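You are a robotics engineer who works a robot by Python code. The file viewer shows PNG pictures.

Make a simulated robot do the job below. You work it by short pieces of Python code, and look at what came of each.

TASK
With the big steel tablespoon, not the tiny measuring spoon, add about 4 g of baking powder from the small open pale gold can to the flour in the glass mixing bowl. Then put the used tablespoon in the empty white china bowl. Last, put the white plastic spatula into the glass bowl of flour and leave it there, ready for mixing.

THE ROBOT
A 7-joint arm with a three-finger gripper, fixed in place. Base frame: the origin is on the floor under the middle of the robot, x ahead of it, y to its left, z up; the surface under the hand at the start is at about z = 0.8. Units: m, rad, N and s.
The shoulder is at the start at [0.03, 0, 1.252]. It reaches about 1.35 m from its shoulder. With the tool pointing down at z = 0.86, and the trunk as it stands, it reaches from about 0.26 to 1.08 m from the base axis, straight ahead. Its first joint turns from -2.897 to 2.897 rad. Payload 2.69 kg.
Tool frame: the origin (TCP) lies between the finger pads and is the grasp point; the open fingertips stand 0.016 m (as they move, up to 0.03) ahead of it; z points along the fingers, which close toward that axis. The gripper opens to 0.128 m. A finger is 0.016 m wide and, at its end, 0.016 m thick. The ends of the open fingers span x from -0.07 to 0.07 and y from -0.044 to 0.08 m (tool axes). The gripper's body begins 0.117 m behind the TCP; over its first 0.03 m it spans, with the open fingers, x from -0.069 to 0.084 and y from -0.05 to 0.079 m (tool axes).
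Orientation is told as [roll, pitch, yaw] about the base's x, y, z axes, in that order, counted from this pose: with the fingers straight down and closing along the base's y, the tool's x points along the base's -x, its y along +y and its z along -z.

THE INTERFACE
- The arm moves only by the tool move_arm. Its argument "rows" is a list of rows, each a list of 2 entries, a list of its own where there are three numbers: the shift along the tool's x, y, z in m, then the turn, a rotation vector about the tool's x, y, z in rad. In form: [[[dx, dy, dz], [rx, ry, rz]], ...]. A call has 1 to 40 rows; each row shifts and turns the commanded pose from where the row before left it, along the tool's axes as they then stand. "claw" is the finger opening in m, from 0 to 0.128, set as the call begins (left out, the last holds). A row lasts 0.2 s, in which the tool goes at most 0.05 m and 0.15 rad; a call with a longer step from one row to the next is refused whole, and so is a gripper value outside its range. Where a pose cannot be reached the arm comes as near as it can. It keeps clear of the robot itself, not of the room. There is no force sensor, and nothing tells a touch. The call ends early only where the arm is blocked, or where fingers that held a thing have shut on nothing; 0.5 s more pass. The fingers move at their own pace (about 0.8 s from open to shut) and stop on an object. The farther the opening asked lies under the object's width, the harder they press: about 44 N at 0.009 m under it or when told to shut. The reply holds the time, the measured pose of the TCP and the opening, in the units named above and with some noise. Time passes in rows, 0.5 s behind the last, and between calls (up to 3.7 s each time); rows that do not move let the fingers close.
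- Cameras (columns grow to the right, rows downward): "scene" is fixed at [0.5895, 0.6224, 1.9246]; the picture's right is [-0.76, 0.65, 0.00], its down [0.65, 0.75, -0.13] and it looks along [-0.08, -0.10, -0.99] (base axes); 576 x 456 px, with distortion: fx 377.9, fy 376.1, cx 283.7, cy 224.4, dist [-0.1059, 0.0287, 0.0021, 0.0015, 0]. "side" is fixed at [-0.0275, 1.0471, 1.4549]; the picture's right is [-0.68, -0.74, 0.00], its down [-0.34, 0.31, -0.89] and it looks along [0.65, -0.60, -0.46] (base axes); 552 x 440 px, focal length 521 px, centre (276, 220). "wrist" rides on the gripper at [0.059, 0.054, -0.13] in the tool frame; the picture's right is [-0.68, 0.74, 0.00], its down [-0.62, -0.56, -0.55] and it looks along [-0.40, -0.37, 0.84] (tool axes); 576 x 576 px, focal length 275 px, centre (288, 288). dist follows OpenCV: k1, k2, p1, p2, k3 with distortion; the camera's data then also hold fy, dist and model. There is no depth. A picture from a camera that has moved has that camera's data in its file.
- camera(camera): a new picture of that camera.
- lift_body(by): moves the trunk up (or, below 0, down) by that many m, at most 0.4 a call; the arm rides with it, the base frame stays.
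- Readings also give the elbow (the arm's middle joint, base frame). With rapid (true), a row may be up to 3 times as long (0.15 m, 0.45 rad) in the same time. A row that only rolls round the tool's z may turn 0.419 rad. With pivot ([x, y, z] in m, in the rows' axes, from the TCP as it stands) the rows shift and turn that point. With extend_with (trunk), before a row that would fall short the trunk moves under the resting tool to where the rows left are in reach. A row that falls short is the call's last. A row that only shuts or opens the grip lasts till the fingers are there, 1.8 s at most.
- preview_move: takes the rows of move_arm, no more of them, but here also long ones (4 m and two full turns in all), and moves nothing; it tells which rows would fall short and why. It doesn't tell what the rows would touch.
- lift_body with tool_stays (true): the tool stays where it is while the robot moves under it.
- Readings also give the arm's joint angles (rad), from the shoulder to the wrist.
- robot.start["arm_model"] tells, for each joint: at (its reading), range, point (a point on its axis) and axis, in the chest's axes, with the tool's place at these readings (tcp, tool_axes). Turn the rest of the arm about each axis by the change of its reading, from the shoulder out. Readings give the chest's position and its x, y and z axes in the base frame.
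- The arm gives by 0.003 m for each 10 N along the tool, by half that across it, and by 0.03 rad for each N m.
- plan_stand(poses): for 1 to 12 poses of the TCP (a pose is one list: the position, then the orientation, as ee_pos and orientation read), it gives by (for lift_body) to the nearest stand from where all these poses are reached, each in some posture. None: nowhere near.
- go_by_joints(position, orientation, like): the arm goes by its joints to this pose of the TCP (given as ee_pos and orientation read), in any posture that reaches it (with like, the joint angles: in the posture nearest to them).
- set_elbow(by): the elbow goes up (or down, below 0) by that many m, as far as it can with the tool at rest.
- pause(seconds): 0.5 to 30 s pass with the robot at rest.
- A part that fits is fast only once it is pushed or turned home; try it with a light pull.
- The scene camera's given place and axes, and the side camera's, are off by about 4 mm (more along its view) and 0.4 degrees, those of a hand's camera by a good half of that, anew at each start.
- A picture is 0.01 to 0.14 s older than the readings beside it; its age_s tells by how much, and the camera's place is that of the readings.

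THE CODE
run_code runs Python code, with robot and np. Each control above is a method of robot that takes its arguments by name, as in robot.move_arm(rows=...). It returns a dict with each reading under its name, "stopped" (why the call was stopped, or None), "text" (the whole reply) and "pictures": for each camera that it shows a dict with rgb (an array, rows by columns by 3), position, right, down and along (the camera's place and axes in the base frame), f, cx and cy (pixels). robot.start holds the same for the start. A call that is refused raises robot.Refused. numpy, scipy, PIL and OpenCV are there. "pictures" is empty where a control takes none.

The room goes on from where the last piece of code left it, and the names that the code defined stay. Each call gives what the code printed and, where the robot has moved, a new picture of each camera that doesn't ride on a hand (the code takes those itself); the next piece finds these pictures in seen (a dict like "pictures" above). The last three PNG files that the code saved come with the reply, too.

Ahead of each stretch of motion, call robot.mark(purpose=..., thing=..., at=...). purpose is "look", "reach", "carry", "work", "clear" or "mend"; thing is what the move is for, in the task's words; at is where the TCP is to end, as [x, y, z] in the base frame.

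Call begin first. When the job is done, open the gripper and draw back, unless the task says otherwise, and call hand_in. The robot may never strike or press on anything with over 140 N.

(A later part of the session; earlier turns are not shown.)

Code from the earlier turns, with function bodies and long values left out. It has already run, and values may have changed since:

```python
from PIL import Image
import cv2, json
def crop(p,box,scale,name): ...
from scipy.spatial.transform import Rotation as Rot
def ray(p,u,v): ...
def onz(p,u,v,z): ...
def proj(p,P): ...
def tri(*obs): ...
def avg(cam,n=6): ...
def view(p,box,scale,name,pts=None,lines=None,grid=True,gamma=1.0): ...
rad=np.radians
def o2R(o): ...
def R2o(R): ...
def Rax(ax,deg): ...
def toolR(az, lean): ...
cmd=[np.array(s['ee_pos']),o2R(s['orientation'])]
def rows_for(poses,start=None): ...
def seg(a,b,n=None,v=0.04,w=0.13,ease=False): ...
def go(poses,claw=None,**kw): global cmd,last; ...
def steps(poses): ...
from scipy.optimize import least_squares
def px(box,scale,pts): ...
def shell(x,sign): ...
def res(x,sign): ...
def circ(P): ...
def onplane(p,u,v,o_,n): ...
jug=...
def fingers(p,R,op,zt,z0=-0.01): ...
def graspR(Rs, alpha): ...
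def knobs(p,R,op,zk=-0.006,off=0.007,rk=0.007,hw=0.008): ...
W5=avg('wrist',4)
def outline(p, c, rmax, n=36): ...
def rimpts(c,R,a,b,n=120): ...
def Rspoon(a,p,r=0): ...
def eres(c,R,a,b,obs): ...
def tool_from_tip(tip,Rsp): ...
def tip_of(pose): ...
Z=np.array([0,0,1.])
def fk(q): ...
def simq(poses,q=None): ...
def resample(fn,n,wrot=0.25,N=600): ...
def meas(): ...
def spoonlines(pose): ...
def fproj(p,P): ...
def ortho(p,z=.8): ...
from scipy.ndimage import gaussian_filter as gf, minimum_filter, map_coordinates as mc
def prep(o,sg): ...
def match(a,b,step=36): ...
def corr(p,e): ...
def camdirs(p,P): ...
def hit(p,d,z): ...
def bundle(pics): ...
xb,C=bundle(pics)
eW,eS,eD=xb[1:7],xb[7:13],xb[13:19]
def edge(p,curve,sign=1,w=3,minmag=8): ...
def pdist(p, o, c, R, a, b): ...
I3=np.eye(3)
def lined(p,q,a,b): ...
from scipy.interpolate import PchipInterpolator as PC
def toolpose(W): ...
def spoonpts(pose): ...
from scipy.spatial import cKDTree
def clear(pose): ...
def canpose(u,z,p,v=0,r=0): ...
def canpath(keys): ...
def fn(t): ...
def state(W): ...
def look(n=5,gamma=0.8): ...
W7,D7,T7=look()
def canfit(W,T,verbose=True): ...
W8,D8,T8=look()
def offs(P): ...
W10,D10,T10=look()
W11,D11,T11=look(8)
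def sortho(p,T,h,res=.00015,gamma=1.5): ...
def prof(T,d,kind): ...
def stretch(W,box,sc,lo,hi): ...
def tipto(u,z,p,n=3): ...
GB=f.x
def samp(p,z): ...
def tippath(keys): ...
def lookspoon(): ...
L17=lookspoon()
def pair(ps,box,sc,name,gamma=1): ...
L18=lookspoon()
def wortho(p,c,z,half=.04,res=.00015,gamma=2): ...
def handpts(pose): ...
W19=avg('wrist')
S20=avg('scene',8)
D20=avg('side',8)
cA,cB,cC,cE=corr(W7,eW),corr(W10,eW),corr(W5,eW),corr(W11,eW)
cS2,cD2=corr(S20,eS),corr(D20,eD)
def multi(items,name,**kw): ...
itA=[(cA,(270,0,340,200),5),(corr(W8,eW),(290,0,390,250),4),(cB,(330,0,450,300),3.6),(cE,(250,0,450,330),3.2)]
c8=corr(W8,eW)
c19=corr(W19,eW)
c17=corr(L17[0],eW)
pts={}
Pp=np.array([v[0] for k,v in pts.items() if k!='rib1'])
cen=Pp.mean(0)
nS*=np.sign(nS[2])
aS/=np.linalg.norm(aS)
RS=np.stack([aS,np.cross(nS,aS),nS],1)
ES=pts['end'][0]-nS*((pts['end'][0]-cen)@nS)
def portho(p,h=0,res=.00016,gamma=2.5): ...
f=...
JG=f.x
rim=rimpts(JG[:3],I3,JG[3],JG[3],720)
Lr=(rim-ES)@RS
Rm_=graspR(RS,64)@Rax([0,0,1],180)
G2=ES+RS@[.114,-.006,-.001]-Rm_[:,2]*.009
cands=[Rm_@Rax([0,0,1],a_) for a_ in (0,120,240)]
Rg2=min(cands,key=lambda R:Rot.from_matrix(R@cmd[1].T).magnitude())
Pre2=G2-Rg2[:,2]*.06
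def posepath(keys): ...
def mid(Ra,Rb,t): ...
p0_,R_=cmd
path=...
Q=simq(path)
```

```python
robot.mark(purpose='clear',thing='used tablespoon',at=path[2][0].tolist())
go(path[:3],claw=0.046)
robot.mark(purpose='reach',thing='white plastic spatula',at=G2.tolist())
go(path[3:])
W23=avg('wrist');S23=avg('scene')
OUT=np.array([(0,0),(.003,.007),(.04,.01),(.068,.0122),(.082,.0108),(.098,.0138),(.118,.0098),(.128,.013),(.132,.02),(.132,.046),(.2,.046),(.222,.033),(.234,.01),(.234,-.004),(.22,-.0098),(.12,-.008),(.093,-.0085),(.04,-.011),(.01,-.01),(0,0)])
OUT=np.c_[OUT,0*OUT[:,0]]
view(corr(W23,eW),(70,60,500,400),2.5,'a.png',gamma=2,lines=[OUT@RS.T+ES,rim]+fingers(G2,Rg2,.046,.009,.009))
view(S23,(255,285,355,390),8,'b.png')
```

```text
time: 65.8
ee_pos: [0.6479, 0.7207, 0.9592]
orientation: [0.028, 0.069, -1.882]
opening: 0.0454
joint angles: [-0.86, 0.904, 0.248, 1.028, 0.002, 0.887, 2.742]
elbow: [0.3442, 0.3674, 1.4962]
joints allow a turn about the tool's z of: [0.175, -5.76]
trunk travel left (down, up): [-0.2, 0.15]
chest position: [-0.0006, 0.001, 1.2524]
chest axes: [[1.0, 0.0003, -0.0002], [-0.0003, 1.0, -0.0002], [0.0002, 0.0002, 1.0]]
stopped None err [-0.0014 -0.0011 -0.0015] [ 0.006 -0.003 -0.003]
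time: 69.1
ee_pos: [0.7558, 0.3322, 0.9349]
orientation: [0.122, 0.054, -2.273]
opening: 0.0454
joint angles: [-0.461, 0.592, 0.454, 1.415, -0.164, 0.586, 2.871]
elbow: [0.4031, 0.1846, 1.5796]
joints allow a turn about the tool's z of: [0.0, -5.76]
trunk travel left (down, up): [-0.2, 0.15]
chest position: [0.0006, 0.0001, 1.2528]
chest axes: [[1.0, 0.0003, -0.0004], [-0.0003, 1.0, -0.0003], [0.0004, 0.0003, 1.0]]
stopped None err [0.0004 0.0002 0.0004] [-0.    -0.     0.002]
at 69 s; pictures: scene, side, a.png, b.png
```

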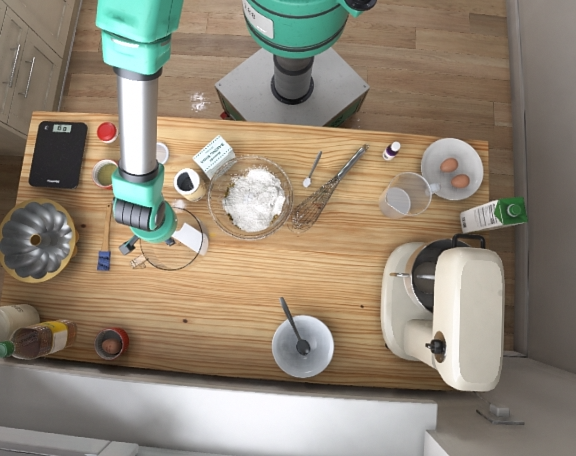

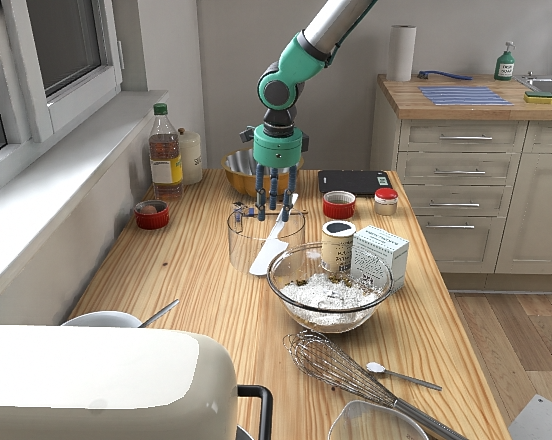

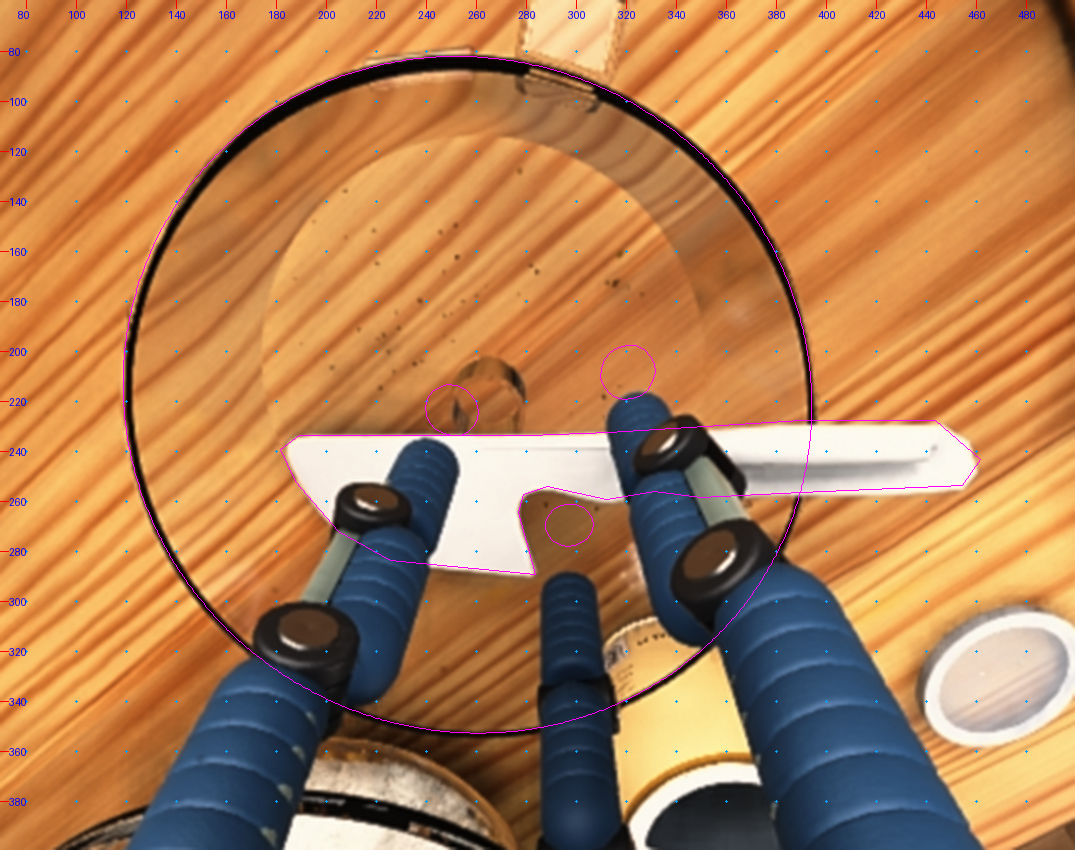

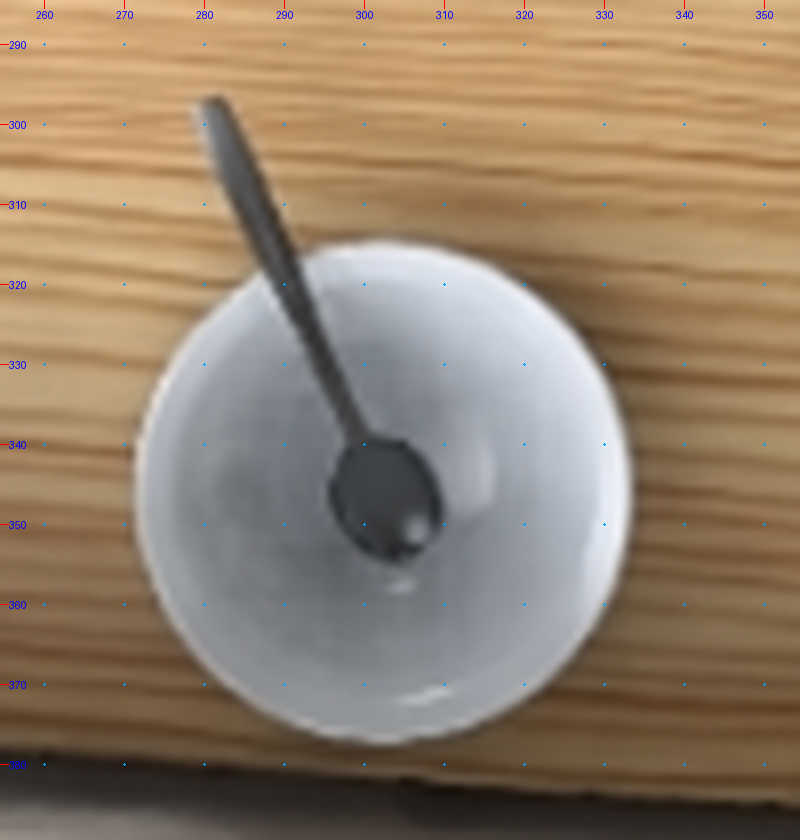

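```python
go(seg(cmd,[G2,Rg2],n=5,ease=True))
go([cmd]*3,claw=0.021)
W24=avg('wrist');D24=avg('side')
view(corr(W24,eW),(70,60,576,400),2.1,'a.png',gamma=2,lines=[OUT@RS.T+ES])
view(corr(D24,eD),(220,180,320,285),9,'b.png',gamma=1.5,lines=[OUT@RS.T+ES])
# flour heights after it settled
xs_,ys_=np.meshgrid(np.arange(.41,.64,.001),np.arange(.28,.51,.001));zs=np.arange(.815,.885,.001)
vs=[c19,c17,corr(L18[0],eW),corr(W23,eW)]
sc_=np.array([(lambda A:sum(np.clip(gf(A[i]*A[j],6),0,1)**2 for i,j in ((0,1),(1,2),(0,2),(0,3))))([samp(p,z) for p in vs]) for z in zs])
FH=zs[sc_.argmax(0)];FQ=sc_.max(0)
print('     ',(xs_[0,20::15]*1000).round().astype(int))
for j in range(20,230,15): print('%.3f'%ys_[j,0],' '.join('%3d'%v for v in np.where(FQ[j,20::15]>.3,(FH[j,20::15]*1000-800).round(),-1)))
S24=avg('scene')
Image.fromarray(np.hstack([wortho(p,GB[:2],.85,half=.13,res=.0004,gamma=3) for p in (corr(S24,eS),c19,corr(D24,eD))])).save('c.png')
```

```text
time: 70.6
ee_pos: [0.7625, 0.3299, 0.8766]
orientation: [0.123, 0.055, -2.274]
opening: 0.0454
joint angles: [-0.456, 0.689, 0.44, 1.395, -0.182, 0.524, 2.887]
elbow: [0.4297, 0.1964, 1.5419]
joints allow a turn about the tool's z of: [0.0, -5.76]
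trunk travel left (down, up): [-0.2, 0.15]
chest position: [0.0003, -0.0001, 1.2529]
chest axes: [[1.0, 0.0003, -0.0002], [-0.0003, 1.0, -0.0001], [0.0002, 0.0001, 1.0]]
stopped None err [-0.0005  0.0001  0.0016] [-0.    -0.002  0.001]
time: 71.7
ee_pos: [0.7625, 0.3298, 0.8766]
orientation: [0.121, 0.055, -2.274]
opening: 0.0298
joint angles: [-0.454, 0.691, 0.44, 1.395, -0.178, 0.525, 2.882]
elbow: [0.4297, 0.1964, 1.5419]
joints allow a turn about the tool's z of: [0.0, -5.76]
trunk travel left (down, up): [-0.2, 0.15]
chest position: [0.0002, -0.0001, 1.2529]
chest axes: [[1.0, 0.0003, -0.0001], [-0.0003, 1.0, -0.0001], [0.0001, 0.0001, 1.0]]
stopped None err [-0.0005  0.      0.0016] [ 0.001 -0.     0.001]
      [430 445 460 475 490 505 520 535 550 565 580 595 610 625 640]
0.300  -1  -1  73  -1  -1  61  -1  -1  -1  -1  79  -1  -1  -1  -1
0.315  -1  85  70  48  49  -1  39  35  66  -1  -1  -1  84  -1  80
0.330  -1  82  64  32  31  31  29  34  32  33  32  -1  82  -1  81
0.345  -1  80  61  59  -1  29  29  30  28  29  -1  -1  -1  -1  -1
0.360  -1  77  55  53  -1  -1  31  32  31  -1  37  37  -1  -1  18
0.375  -1  75  -1  47  36  -1  -1  38  -1  -1  -1  -1  85  81  80
0.390  -1  72  -1  44  39  43  43  -1  42  -1  83  29  30  81  85
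0.405  -1  -1  -1  59  48  49  -1  83  19  -1  -1  30  60  83  85
0.420  -1  -1  -1  -1  -1  56  55  -1  15  -1  -1  -1  40  -1  -1
0.435  -1  -1  -1  -1  -1  -1  -1  62  62  -1  -1  -1  -1  -1  57
0.450  -1  -1  -1  -1  -1  -1  -1  -1  68  71  69  -1  -1  -1  82
0.465  -1  -1  -1  -1  -1  -1  -1  -1  -1  -1  77  77  -1  -1  81
0.480  -1  -1  -1  -1  -1  -1  -1  -1  -1  -1  -1  84  81  41  43
0.495  -1  -1  -1  -1  -1  -1  -1  -1  -1  -1  -1  -1  45  -1  55
at 72 s; pictures: scene, side, a.png, b.png, c.png
```

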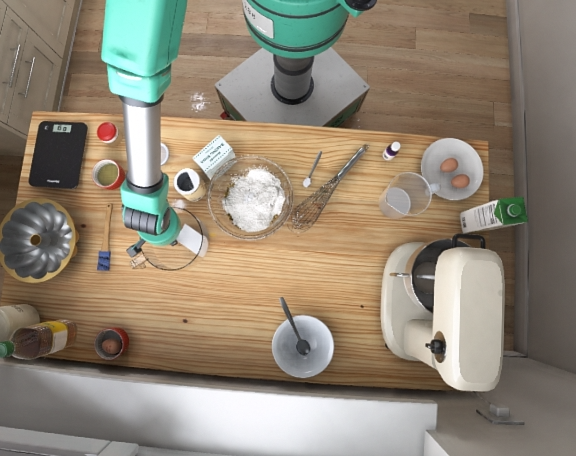

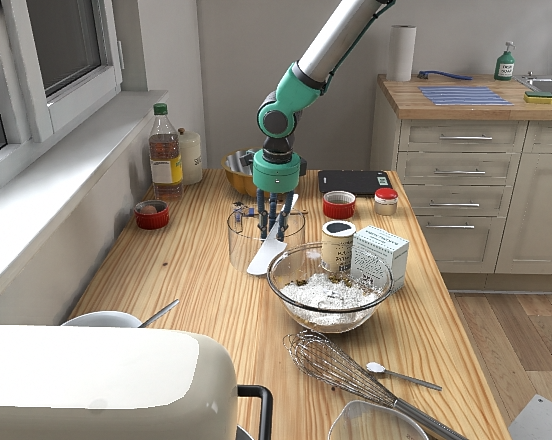

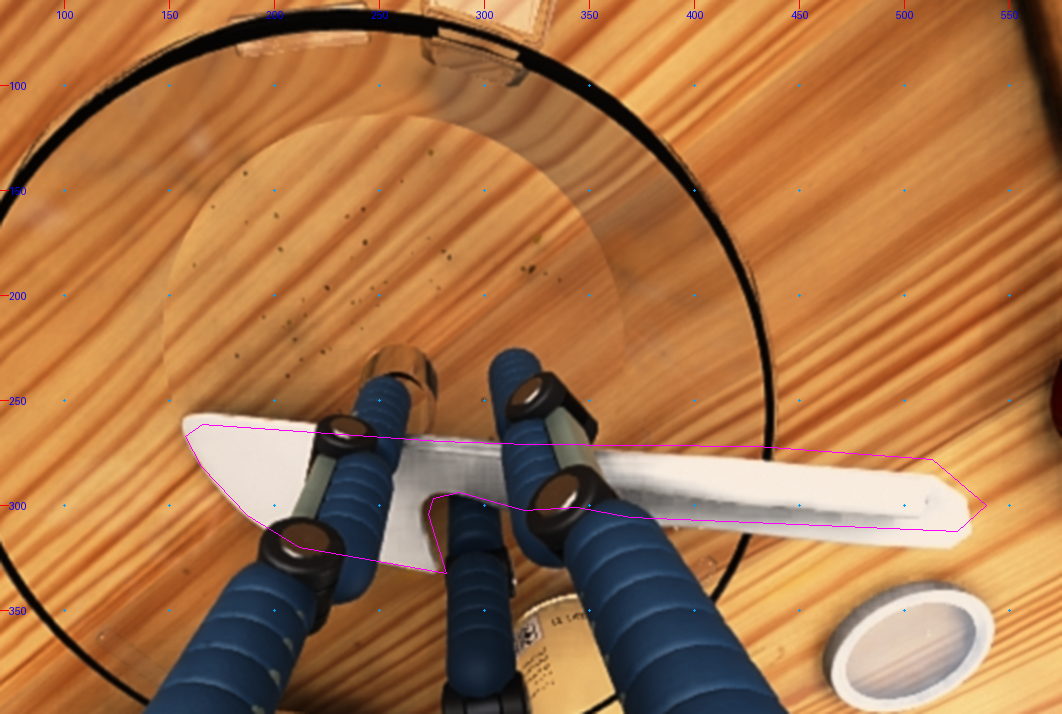

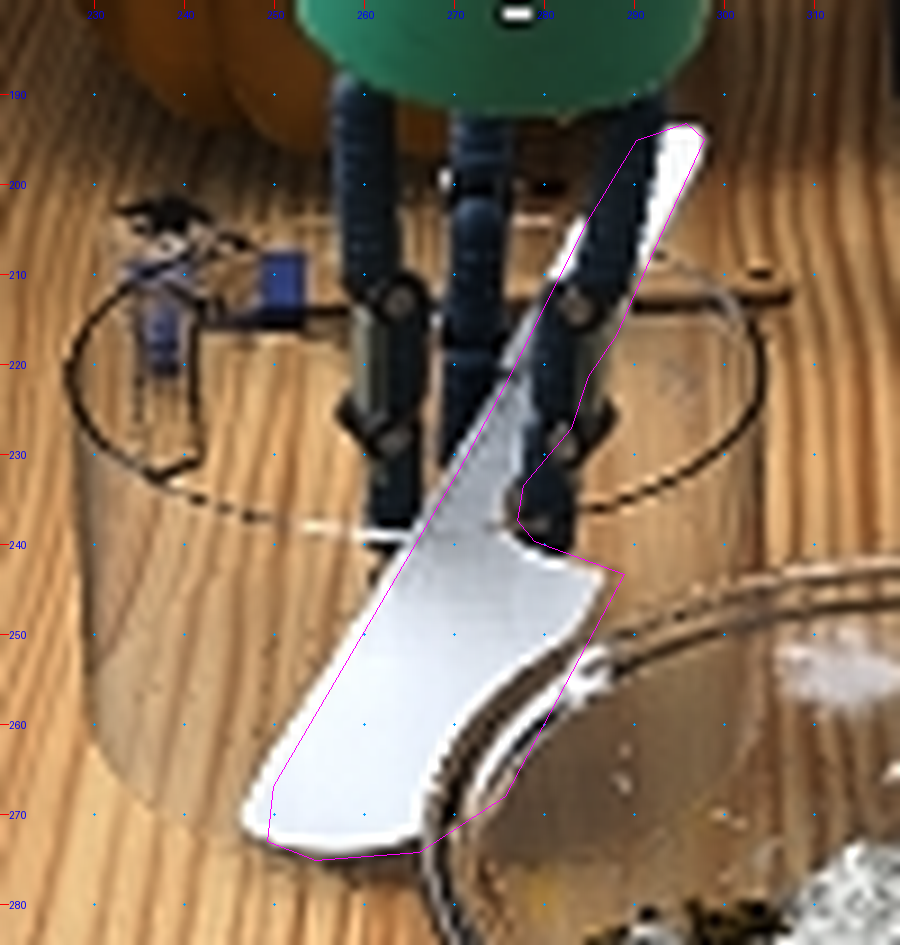

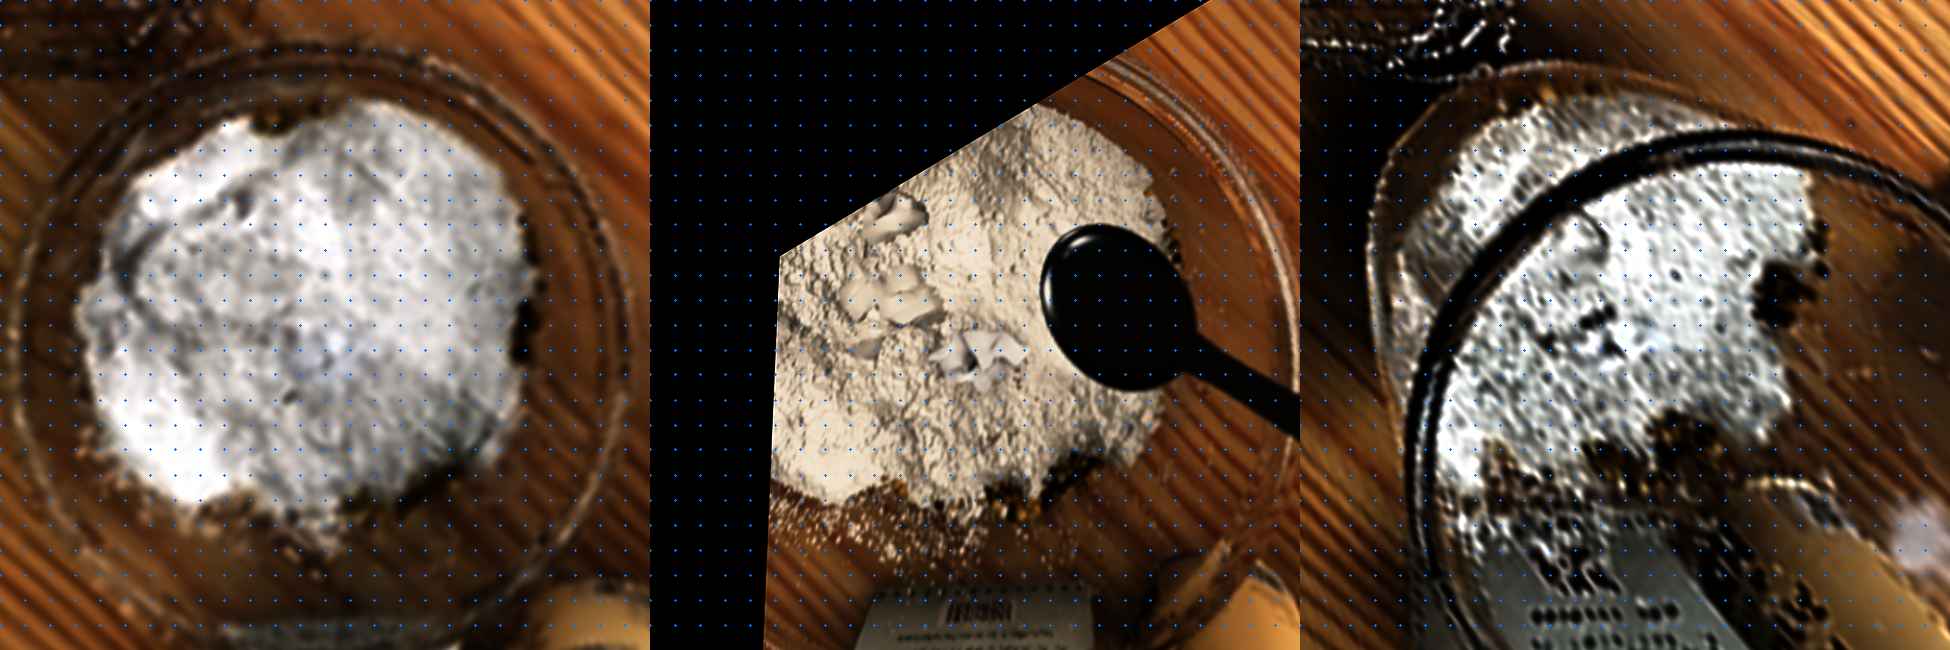

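```python
RS2=RS@Rax([0,0,1],-2.3);gp=ES+RS@[.114,0,0];ES2=gp-RS2@[.112,0,0]
sT=cmd[1].T@(ES2-cmd[0]);sR=cmd[1].T@RS2;TIP=np.array([.234,.008,0])
def sp_frame(pose): return pose[0]+pose[1]@sT,pose[1]@sR
def sp_out(pose): e,R=sp_frame(pose);return OUT@R.T+e
def sp_tool(tip,R): Rt=R@sR.T;return (np.array(tip)-R@TIP-Rt@sT,Rt)
view(corr(W24,eW),(70,160,576,400),2.1,'a.png',gamma=2,lines=[sp_out(cmd)])
AZ3=140;U3=np.array([np.cos(rad(AZ3)),np.sin(rad(AZ3)),0]);GBc=np.r_[GB[:2],0]
def bp(r,z,p,roll=-3): return sp_tool(GBc+U3*r+Z*z,Rspoon(AZ3,p,roll))
k1=bp(0,.878,33);p0_,R_=cmd
carry=posepath([(0,p0_,R_),(2,p0_+[.001,-.002,.025],R_),(3,p0_+[-.002,-.004,.112],R_),(2,p0_+[-.035,-.003,.13],mid(R_,k1[1],.25)),(3,k1[0]+[.03,0,.045],mid(R_,k1[1],.85)),(3,*k1)])
ins=posepath([(0,*k1),(3,*bp(.024,.857,30.5)),(3,*bp(.045,.847,25.5)),(3,*bp(.055,.846,21))])
bz=np.array([.83,.84,.865,.885,.897,.9005,.897]);br=np.array([.077,.085,.10,.108,.113,.117,.121])
tt=np.linspace(0,6,60);wallP=np.concatenate([rimpts(GBc+Z*np.interp(t,range(7),bz),I3,*[np.interp(t,range(7),br)]*2,n=400) for t in tt]);wT=cKDTree(wallP)
jT=cKDTree(np.concatenate([rimpts(np.r_[JG[:2],z],I3,.087,.087,300) for z in np.arange(.805,.8995,.002)]))
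def dense(P): return np.concatenate([np.linspace(a,b,15) for a,b in zip(P,P[1:])])
def fp(q,op): return np.concatenate([c for z in np.linspace(-.03,.027,8) for c in fingers(*q,op,z,z)]+knobs(*q,op,zk=-.011))
for q,j in zip(carry+ins,simq(carry+ins)):
    o=dense(sp_out(q));print(q[0].round(3),'low',o[:,2].min().round(3),'jug',jT.query(o)[0].min().round(4),jT.query(fp(q,.03))[0].min().round(4),'bowl',wT.query(o)[0].min().round(4),wT.query(fp(q,.03))[0].min().round(4),j[4:].round(2))
print('open',wT.query(fp(ins[-1],.044))[0].min(),steps(carry+ins),robot.preview_move(rows=rows_for(carry+ins))['text'],sp_out(ins[-1])[0])
```

```text
[0.764 0.329 0.885] low 0.814 jug 0.0015 0.0317 bowl 0.0861 0.0976 [-0.18  0.54  2.88]
[0.764 0.328 0.9  ] low 0.829 jug 0.0023 0.0337 bowl 0.0774 0.0985 [-0.17  0.55  2.87]
[0.764 0.327 0.927] low 0.856 jug 0.0031 0.0351 bowl 0.0627 0.1044 [-0.16  0.58  2.86]
[0.763 0.326 0.962] low 0.891 jug 0.0032 0.0529 bowl 0.0554 0.1156 [-0.15  0.62  2.85]
[0.761 0.326 0.987] low 0.916 jug 0.0173 0.0708 bowl 0.062 0.1241 [-0.15  0.65  2.84]
[0.749 0.326 0.999] low 0.928 jug 0.0292 0.0777 bowl 0.0556 0.1222 [-0.15  0.65  2.8 ]
[0.728 0.327 1.005] low 0.932 jug 0.0395 0.078 bowl 0.0407 0.1122 [-0.16  0.64  2.72]
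[0.699 0.333 1.004] low 0.931 jug 0.0551 0.0758 bowl 0.0303 0.0941 [-0.17  0.62  2.64]
[0.664 0.344 1.002] low 0.927 jug 0.0781 0.0754 bowl 0.0451 0.0745 [-0.18  0.6   2.55]
[0.638 0.35  0.998] low 0.923 jug 0.0929 0.0757 bowl 0.0644 0.0682 [-0.19  0.58  2.5 ]
[0.624 0.35  0.989] low 0.914 jug 0.0957 0.0699 bowl 0.0655 0.0608 [-0.2   0.56  2.48]
[0.613 0.35  0.973] low 0.898 jug 0.0907 0.0595 bowl 0.0543 0.0458 [-0.22  0.53  2.47]
[0.608 0.35  0.953] low 0.878 jug 0.0783 0.0465 bowl 0.0386 0.0262 [-0.23  0.5   2.47]
[0.602 0.355 0.944] low 0.87 jug 0.0746 0.0461 bowl 0.0363 0.0187 [-0.22  0.48  2.47]
[0.597 0.359 0.935] low 0.863 jug 0.0707 0.0483 bowl 0.0366 0.0107 [-0.19  0.47  2.45]
[0.592 0.363 0.928] low 0.857 jug 0.0667 0.0521 bowl 0.0338 0.0046 [-0.15  0.47  2.42]
[0.588 0.367 0.92 ] low 0.852 jug 0.0621 0.0573 bowl 0.03 0.0051 [-0.1   0.46  2.37]
[0.584 0.371 0.913] low 0.849 jug 0.0573 0.0624 bowl 0.0255 0.0077 [-0.03  0.46  2.31]
[0.581 0.373 0.908] low 0.847 jug 0.0526 0.0637 bowl 0.0213 0.0095 [0.04 0.46 2.24]
[0.579 0.375 0.904] low 0.846 jug 0.0482 0.0644 bowl 0.0174 0.0107 [0.09 0.47 2.18]
[0.577 0.376 0.901] low 0.845 jug 0.0442 0.065 bowl 0.0138 0.0116 [0.15 0.48 2.13]
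[0.576 0.377 0.898] low 0.846 jug 0.0409 0.0651 bowl 0.0106 0.0118 [0.2  0.49 2.08]
open 0.005548964358178658 (22, np.float64(0.0370087824958131), np.float64(0.1413703347243161)) every row is in reach [0.6521012  0.30553774 0.93024898]
at 72 s; pictures: scene, side, a.png
```

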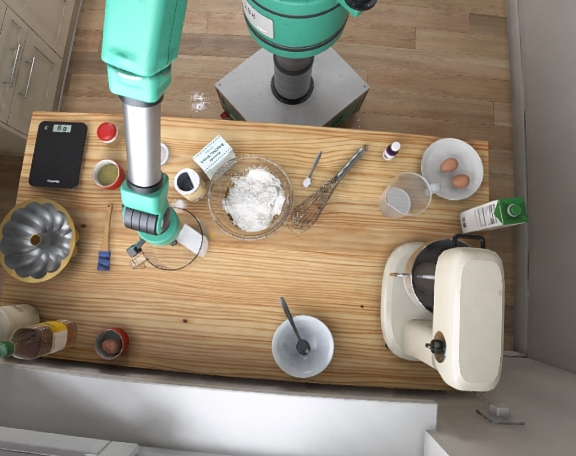

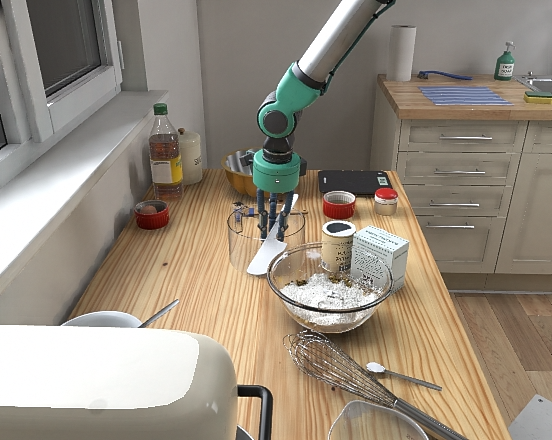

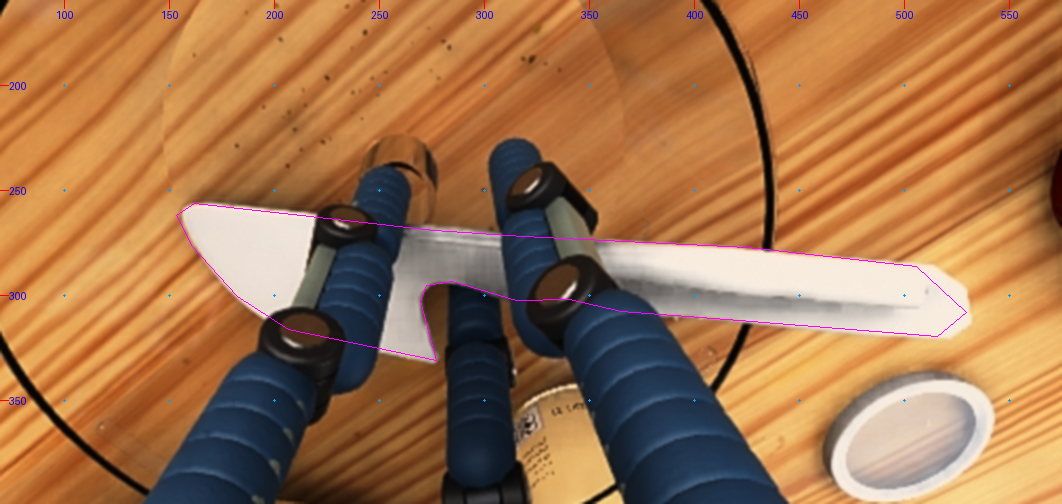

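```python
k1=bp(.008,.878,33)
carry=posepath([(0,p0_,R_),(2,p0_+[.002,-.006,.025],R_),(3,p0_+[0,-.007,.112],R_),(2,p0_+[-.035,-.003,.13],mid(R_,k1[1],.25)),(3,k1[0]+[.03,-.005,.045],mid(R_,k1[1],.85)),(3,*k1)])
ins=posepath([(0,*k1),(3,*bp(.030,.858,30.5)),(3,*bp(.047,.848,25.5)),(3,*bp(.056,.8465,20.8))])
print(steps(carry))
robot.mark(purpose='carry',thing='white plastic spatula',at=ins[-1][0].tolist())
go(carry)
def looksp():
    W=avg('wrist',4);D=avg('side',6);T=toolpose(W)
    view(corr(W,eW),(0,40,576,440),1.9,'a.png',gamma=2,lines=[sp_out(T),rimpts(GB[:3],I3,GB[3],GB[3])])
    view(corr(D,eD),(255,185,405,340),6.5,'b.png',gamma=1.5,lines=[sp_out(T),rimpts(GB[:3],I3,GB[3],GB[3])])
    return W,D,T
L25=looksp()
```

```text
(13, np.float64(0.03922743305414292), np.float64(0.1413703347243161))
time: 73.8
ee_pos: [0.7202, 0.3294, 1.0067]
orientation: [0.131, 0.026, -2.099]
opening: 0.0213
joint angles: [-0.48, 0.478, 0.415, 1.527, -0.162, 0.635, 2.709]
elbow: [0.3584, 0.1703, 1.635]
joints allow a turn about the tool's z of: [0.175, -5.585]
trunk travel left (down, up): [-0.2, 0.15]
chest position: [-0.0013, 0.0002, 1.252]
chest axes: [[1.0, 0.0003, 0.0002], [-0.0003, 1.0, -0.0001], [-0.0002, 0.0001, 1.0]]
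stopped in row 8: the held thing left the tool; the commanded pose is now the measured one
stopped stopped in row 8: the held thing left the tool; the commanded pose is now the measured one err [ 0.1181 -0.0256  0.0537] [ 0.062 -0.034 -0.412]
at 74 s; pictures: scene, side, a.png, b.png
```

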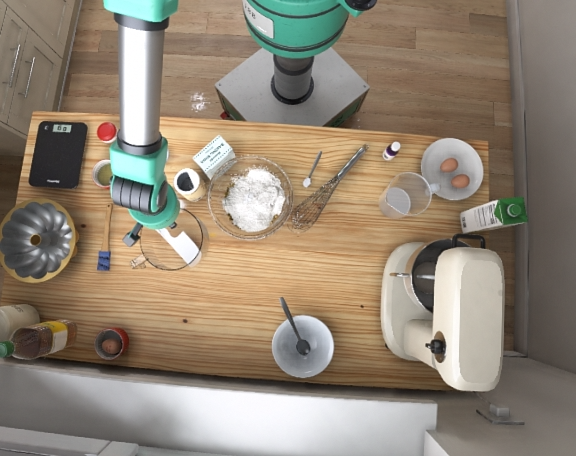

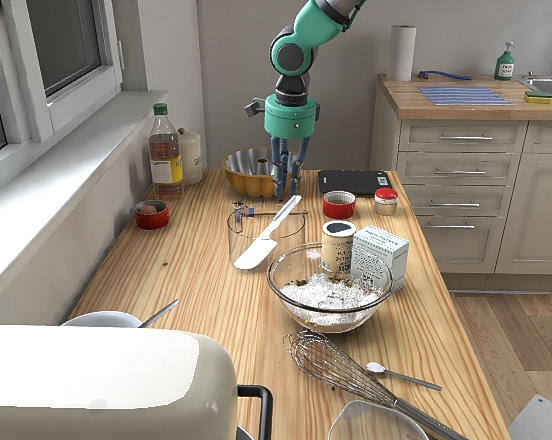

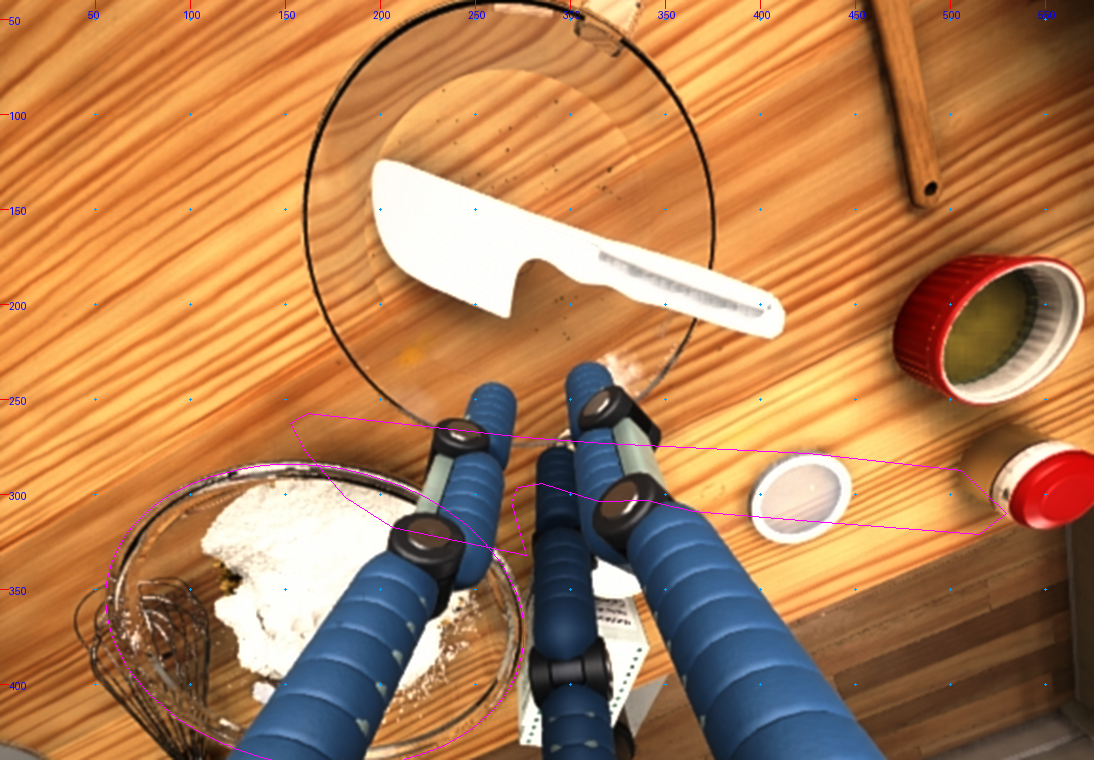

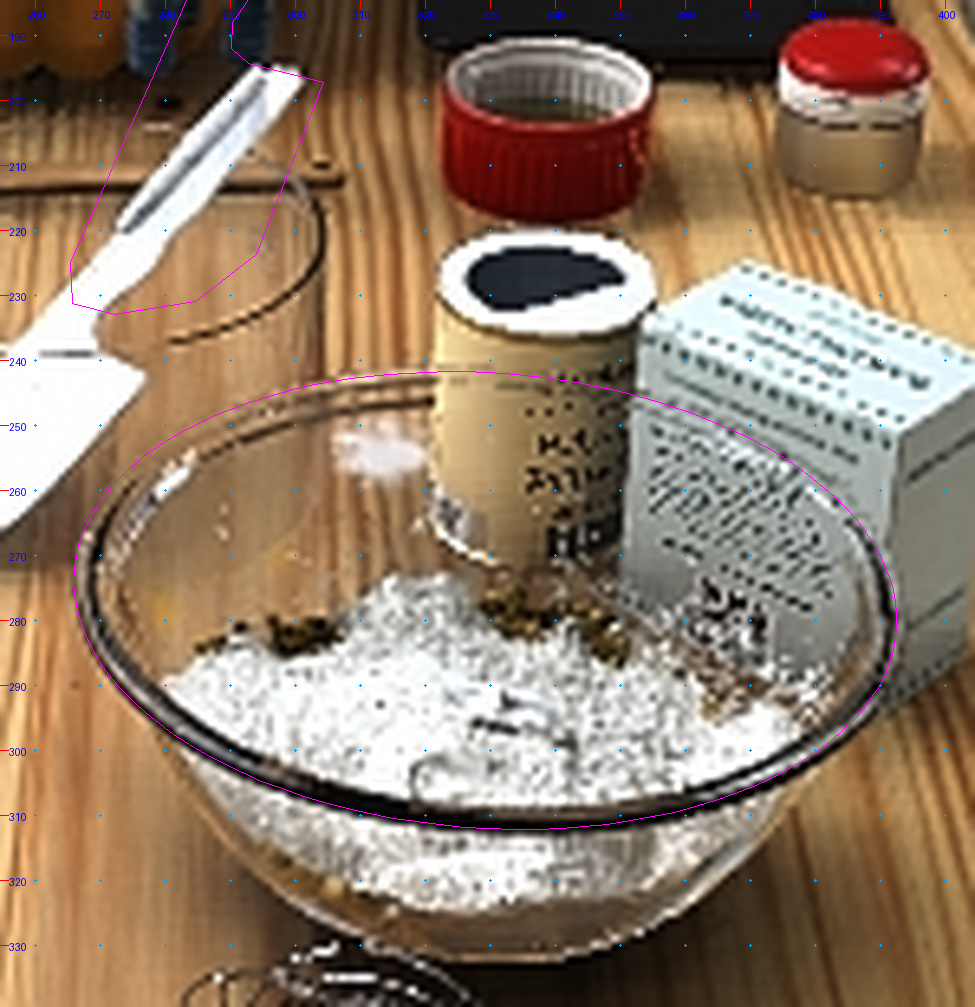

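```python
cmd=list(toolpose(L25[0]));print(cmd[0],last['ee_pos'])
W25=avg('wrist',6);D25=avg('side',12);S25=avg('scene',8)
w,d,sn=corr(W25,eW),corr(D25,eD),corr(S25,eS)
view(w,(150,30,430,290),3.8,'a.png',gamma=2.5,lines=[rim])
multi([(d,(225,185,310,280),10),(sn,(130,195,215,280),10)],'b.png',gamma=2,lines=[rim])
```

```text
[0.72223606 0.33160874 1.00555449] [0.7202, 0.3294, 1.0067]
at 74 s; pictures: a.png, b.png
```

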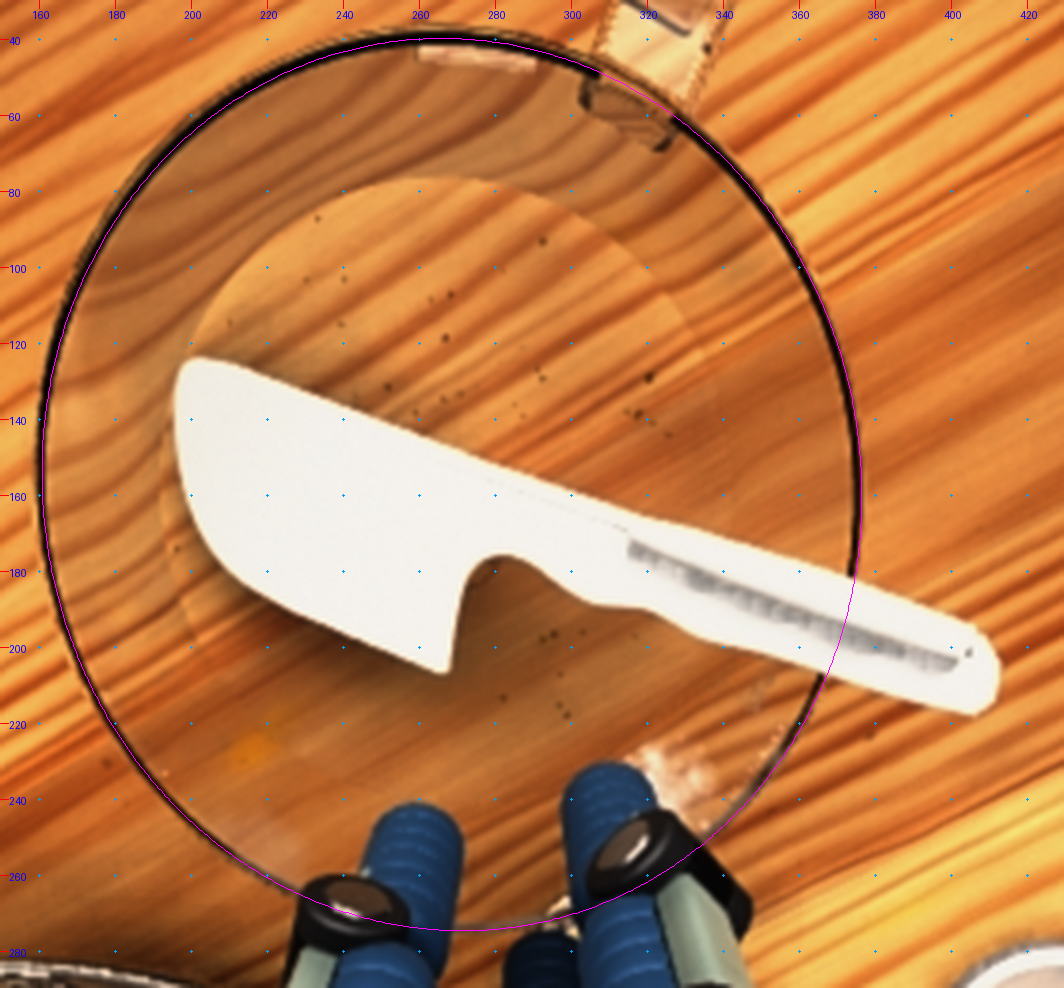

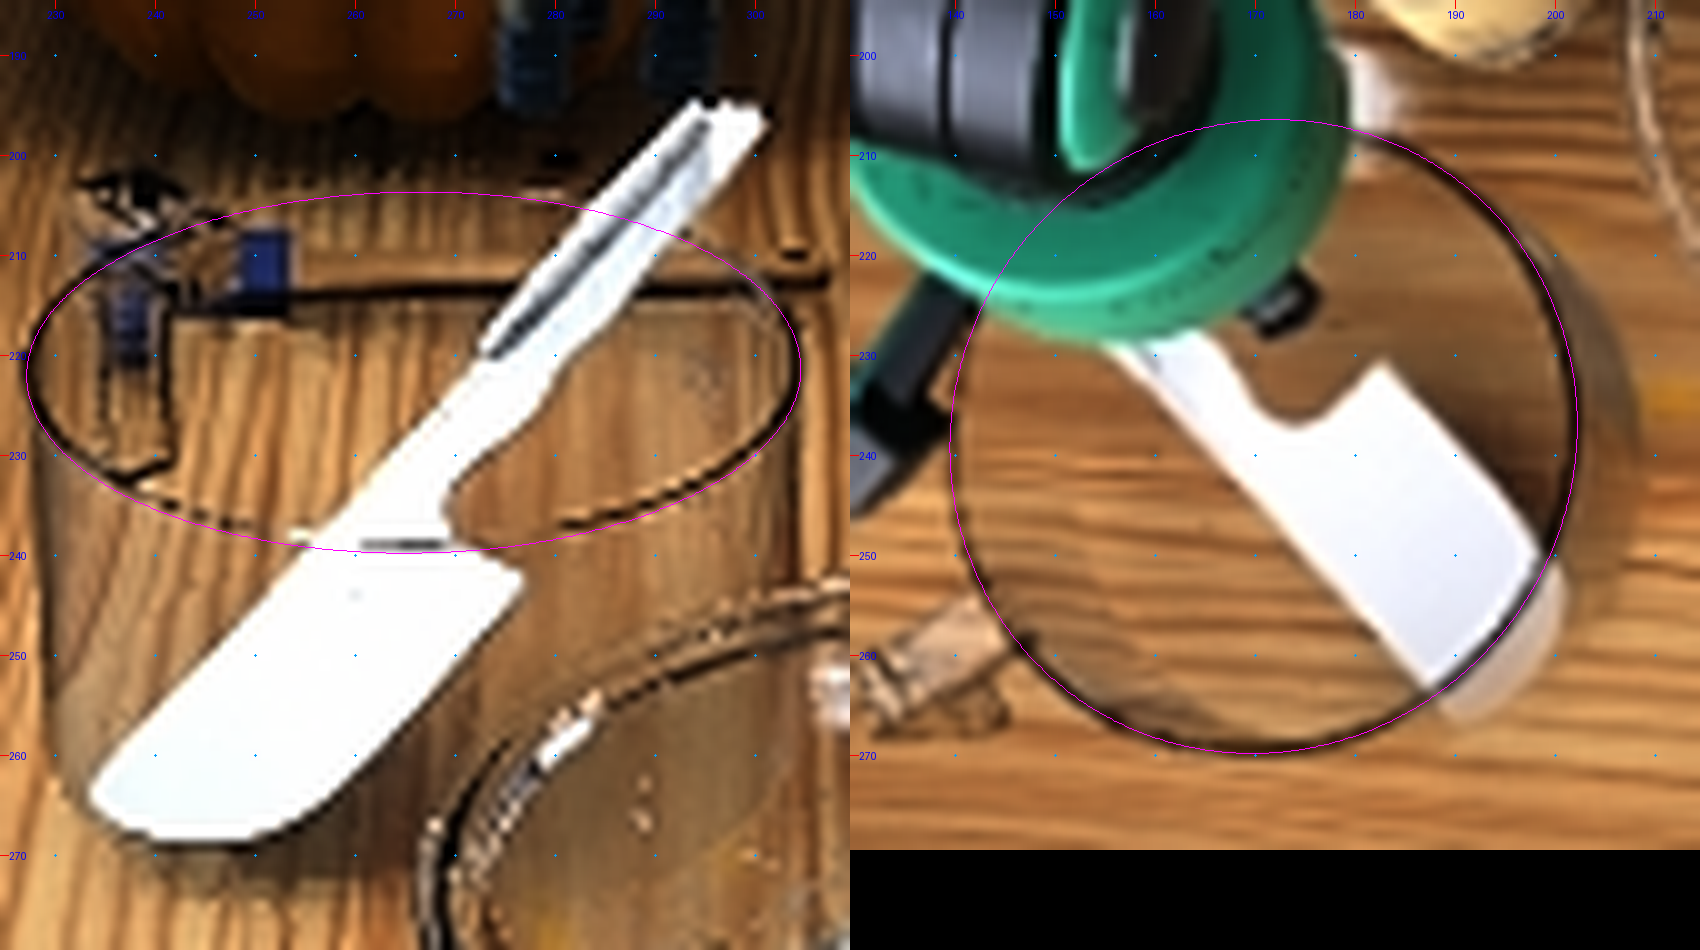

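```python
def contour(p,box,seed,thr):
    a=np.asarray(p['rgb'],np.float32)[box[1]:box[3],box[0]:box[2],2];a=cv2.resize(a,None,fx=8,fy=8,interpolation=cv2.INTER_CUBIC)
    n,lab=cv2.connectedComponents((a>thr).astype(np.uint8));m=(lab==lab[int((seed[1]-box[1])*8),int((seed[0]-box[0])*8)]).astype(np.uint8)
    c=max(cv2.findContours(m,cv2.RETR_EXTERNAL,cv2.CHAIN_APPROX_NONE)[0],key=len)[:,0]
    return (c+.5)/8-.5+box[:2]
cw_=contour(w,(185,110,420,225),(230,160),175);cd_=contour(d,(228,192,305,272),(250,255),195);cs_=contour(sn,(160,226,203,266),(185,248),185)
cs_=cs_[(cs_[:,1]>230)&(cs_[:,0]>162)&(np.hypot(cs_[:,0]-171,cs_[:,1]-238)<28)]
def back(p,uv,o_,n):
    Cm=np.stack([p['right'],p['down'],p['along']],1);dd=np.c_[(uv[:,0]-p['cx'])/p['f'],(uv[:,1]-p['cy'])/p['f'],np.ones(len(uv))]@Cm.T
    return p['position']+dd*(((o_-p['position'])@n)/(dd@n))[:,None]
def plane(x): return np.array([.77,.34,x[0]]),Rspoon(88,x[1],x[2])[:,2]
cdu=cd_[(cd_[:,1]>222)|(cd_[:,0]+cd_[:,1]*.85>466)]
def F(x):
    P=back(w,cw_,*plane(x))
    return np.r_[cKDTree(fproj(d,P)).query(cdu[::4]+x[3:5])[0],cKDTree(fproj(sn,P)).query(cs_[::4]+x[5:7])[0],x[3:7]*2]
from scipy.optimize import minimize
f=minimize(lambda y:np.sum(np.log1p((F(y*np.r_[.001,1,1,.3,.3,.3,.3]+[.86,31,0,0,0,0,0])/.5)**2)),np.zeros(7),method='Powell');x=f.x*np.r_[.001,1,1,.3,.3,.3,.3]+[.86,31,0,0,0,0,0];print(x.round(4),f.fun)
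o_,nS=plane(x)
sh=back(w,np.array([[267.7,207.2]]),o_,nS)[0];e2=back(w,np.array([[220.,128.6],[300.,158.8]]),o_,nS)
aS=e2[0]-e2[1];aS/=np.linalg.norm(aS);RS=np.stack([aS,np.cross(nS,aS),nS],1)@Rax([0,0,1],0.9)
ES=sh-RS@[.132,.046,0];ES+=RS[:,1]*(((e2[1]-ES)@RS[:,1])+.008)
print(ES,Rot.from_matrix(RS).as_euler('ZYX',degrees=True),tri((w,267.7,207.2),(d,277,242),(sn,182.8,230.5)),sh)
Lc=(back(w,cw_,o_,nS)-ES)@RS
for t in np.arange(.07,.15,.005):
    m=np.abs(Lc[:,0]-t)<.0005;print(round(t,3),Lc[m,1].min().round(4),Lc[m,1].max().round(4))
print(Lc[:,0].min(),Lc[:,0].max(),back(w,cw_,o_,nS)[:,2].min());Lr=(rim-ES)@RS;print(Lr[(np.abs(Lr[:,1])<.012)&(Lr[:,0]<.1)][::6].round(4))
Image.fromarray(np.vstack([portho(p) for p in (w,d,sn)])).save('a.png')
view(w,(150,30,430,290),3.8,'b.png',gamma=2.5,lines=[OUT@RS.T+ES])
```

```text
[ 0.8634 29.9975 -5.9828 -0.2439 -1.1257 -0.1629  0.0735] 70.8592625308513
[0.77419975 0.23180588 0.92672868] [88.87532622 30.07394665 -5.54464158] (array([0.7313, 0.3448, 0.854 ]), [0.0003, 0.0006, 0.0006]) [0.73201458 0.34472615 0.85685183]
0.07 -0.0099 0.0131
0.075 -0.0099 0.0125
0.08 -0.0097 0.0117
0.085 -0.0092 0.0113
0.09 -0.0087 0.0126
0.095 -0.0085 0.0138
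0.1 -0.0085 0.0144
0.105 -0.0084 0.0139
0.11 -0.0083 0.0127
0.115 -0.0085 0.0114
0.12 -0.0083 0.0107
0.125 -0.0084 0.0113
0.13 -0.0084 0.0146
0.135 -0.0082 0.0454
0.14 -0.0084 0.0456
0.145 -0.0087 0.0456
0.0029127510444000183 0.23442904343723395 0.8087885610610135
[[ 0.0397  0.0113 -0.008 ]
 [ 0.0399  0.0067 -0.0083]
 [ 0.0404  0.0021 -0.0086]
 [ 0.041  -0.0025 -0.0086]
 [ 0.0418 -0.007  -0.0086]
 [ 0.0429 -0.0115 -0.0084]]
[-0.14 -0.12  0.98]
[0.31 0.59 0.75]
[-0.19  0.08  0.98]
at 74 s; pictures: a.png, b.png
```

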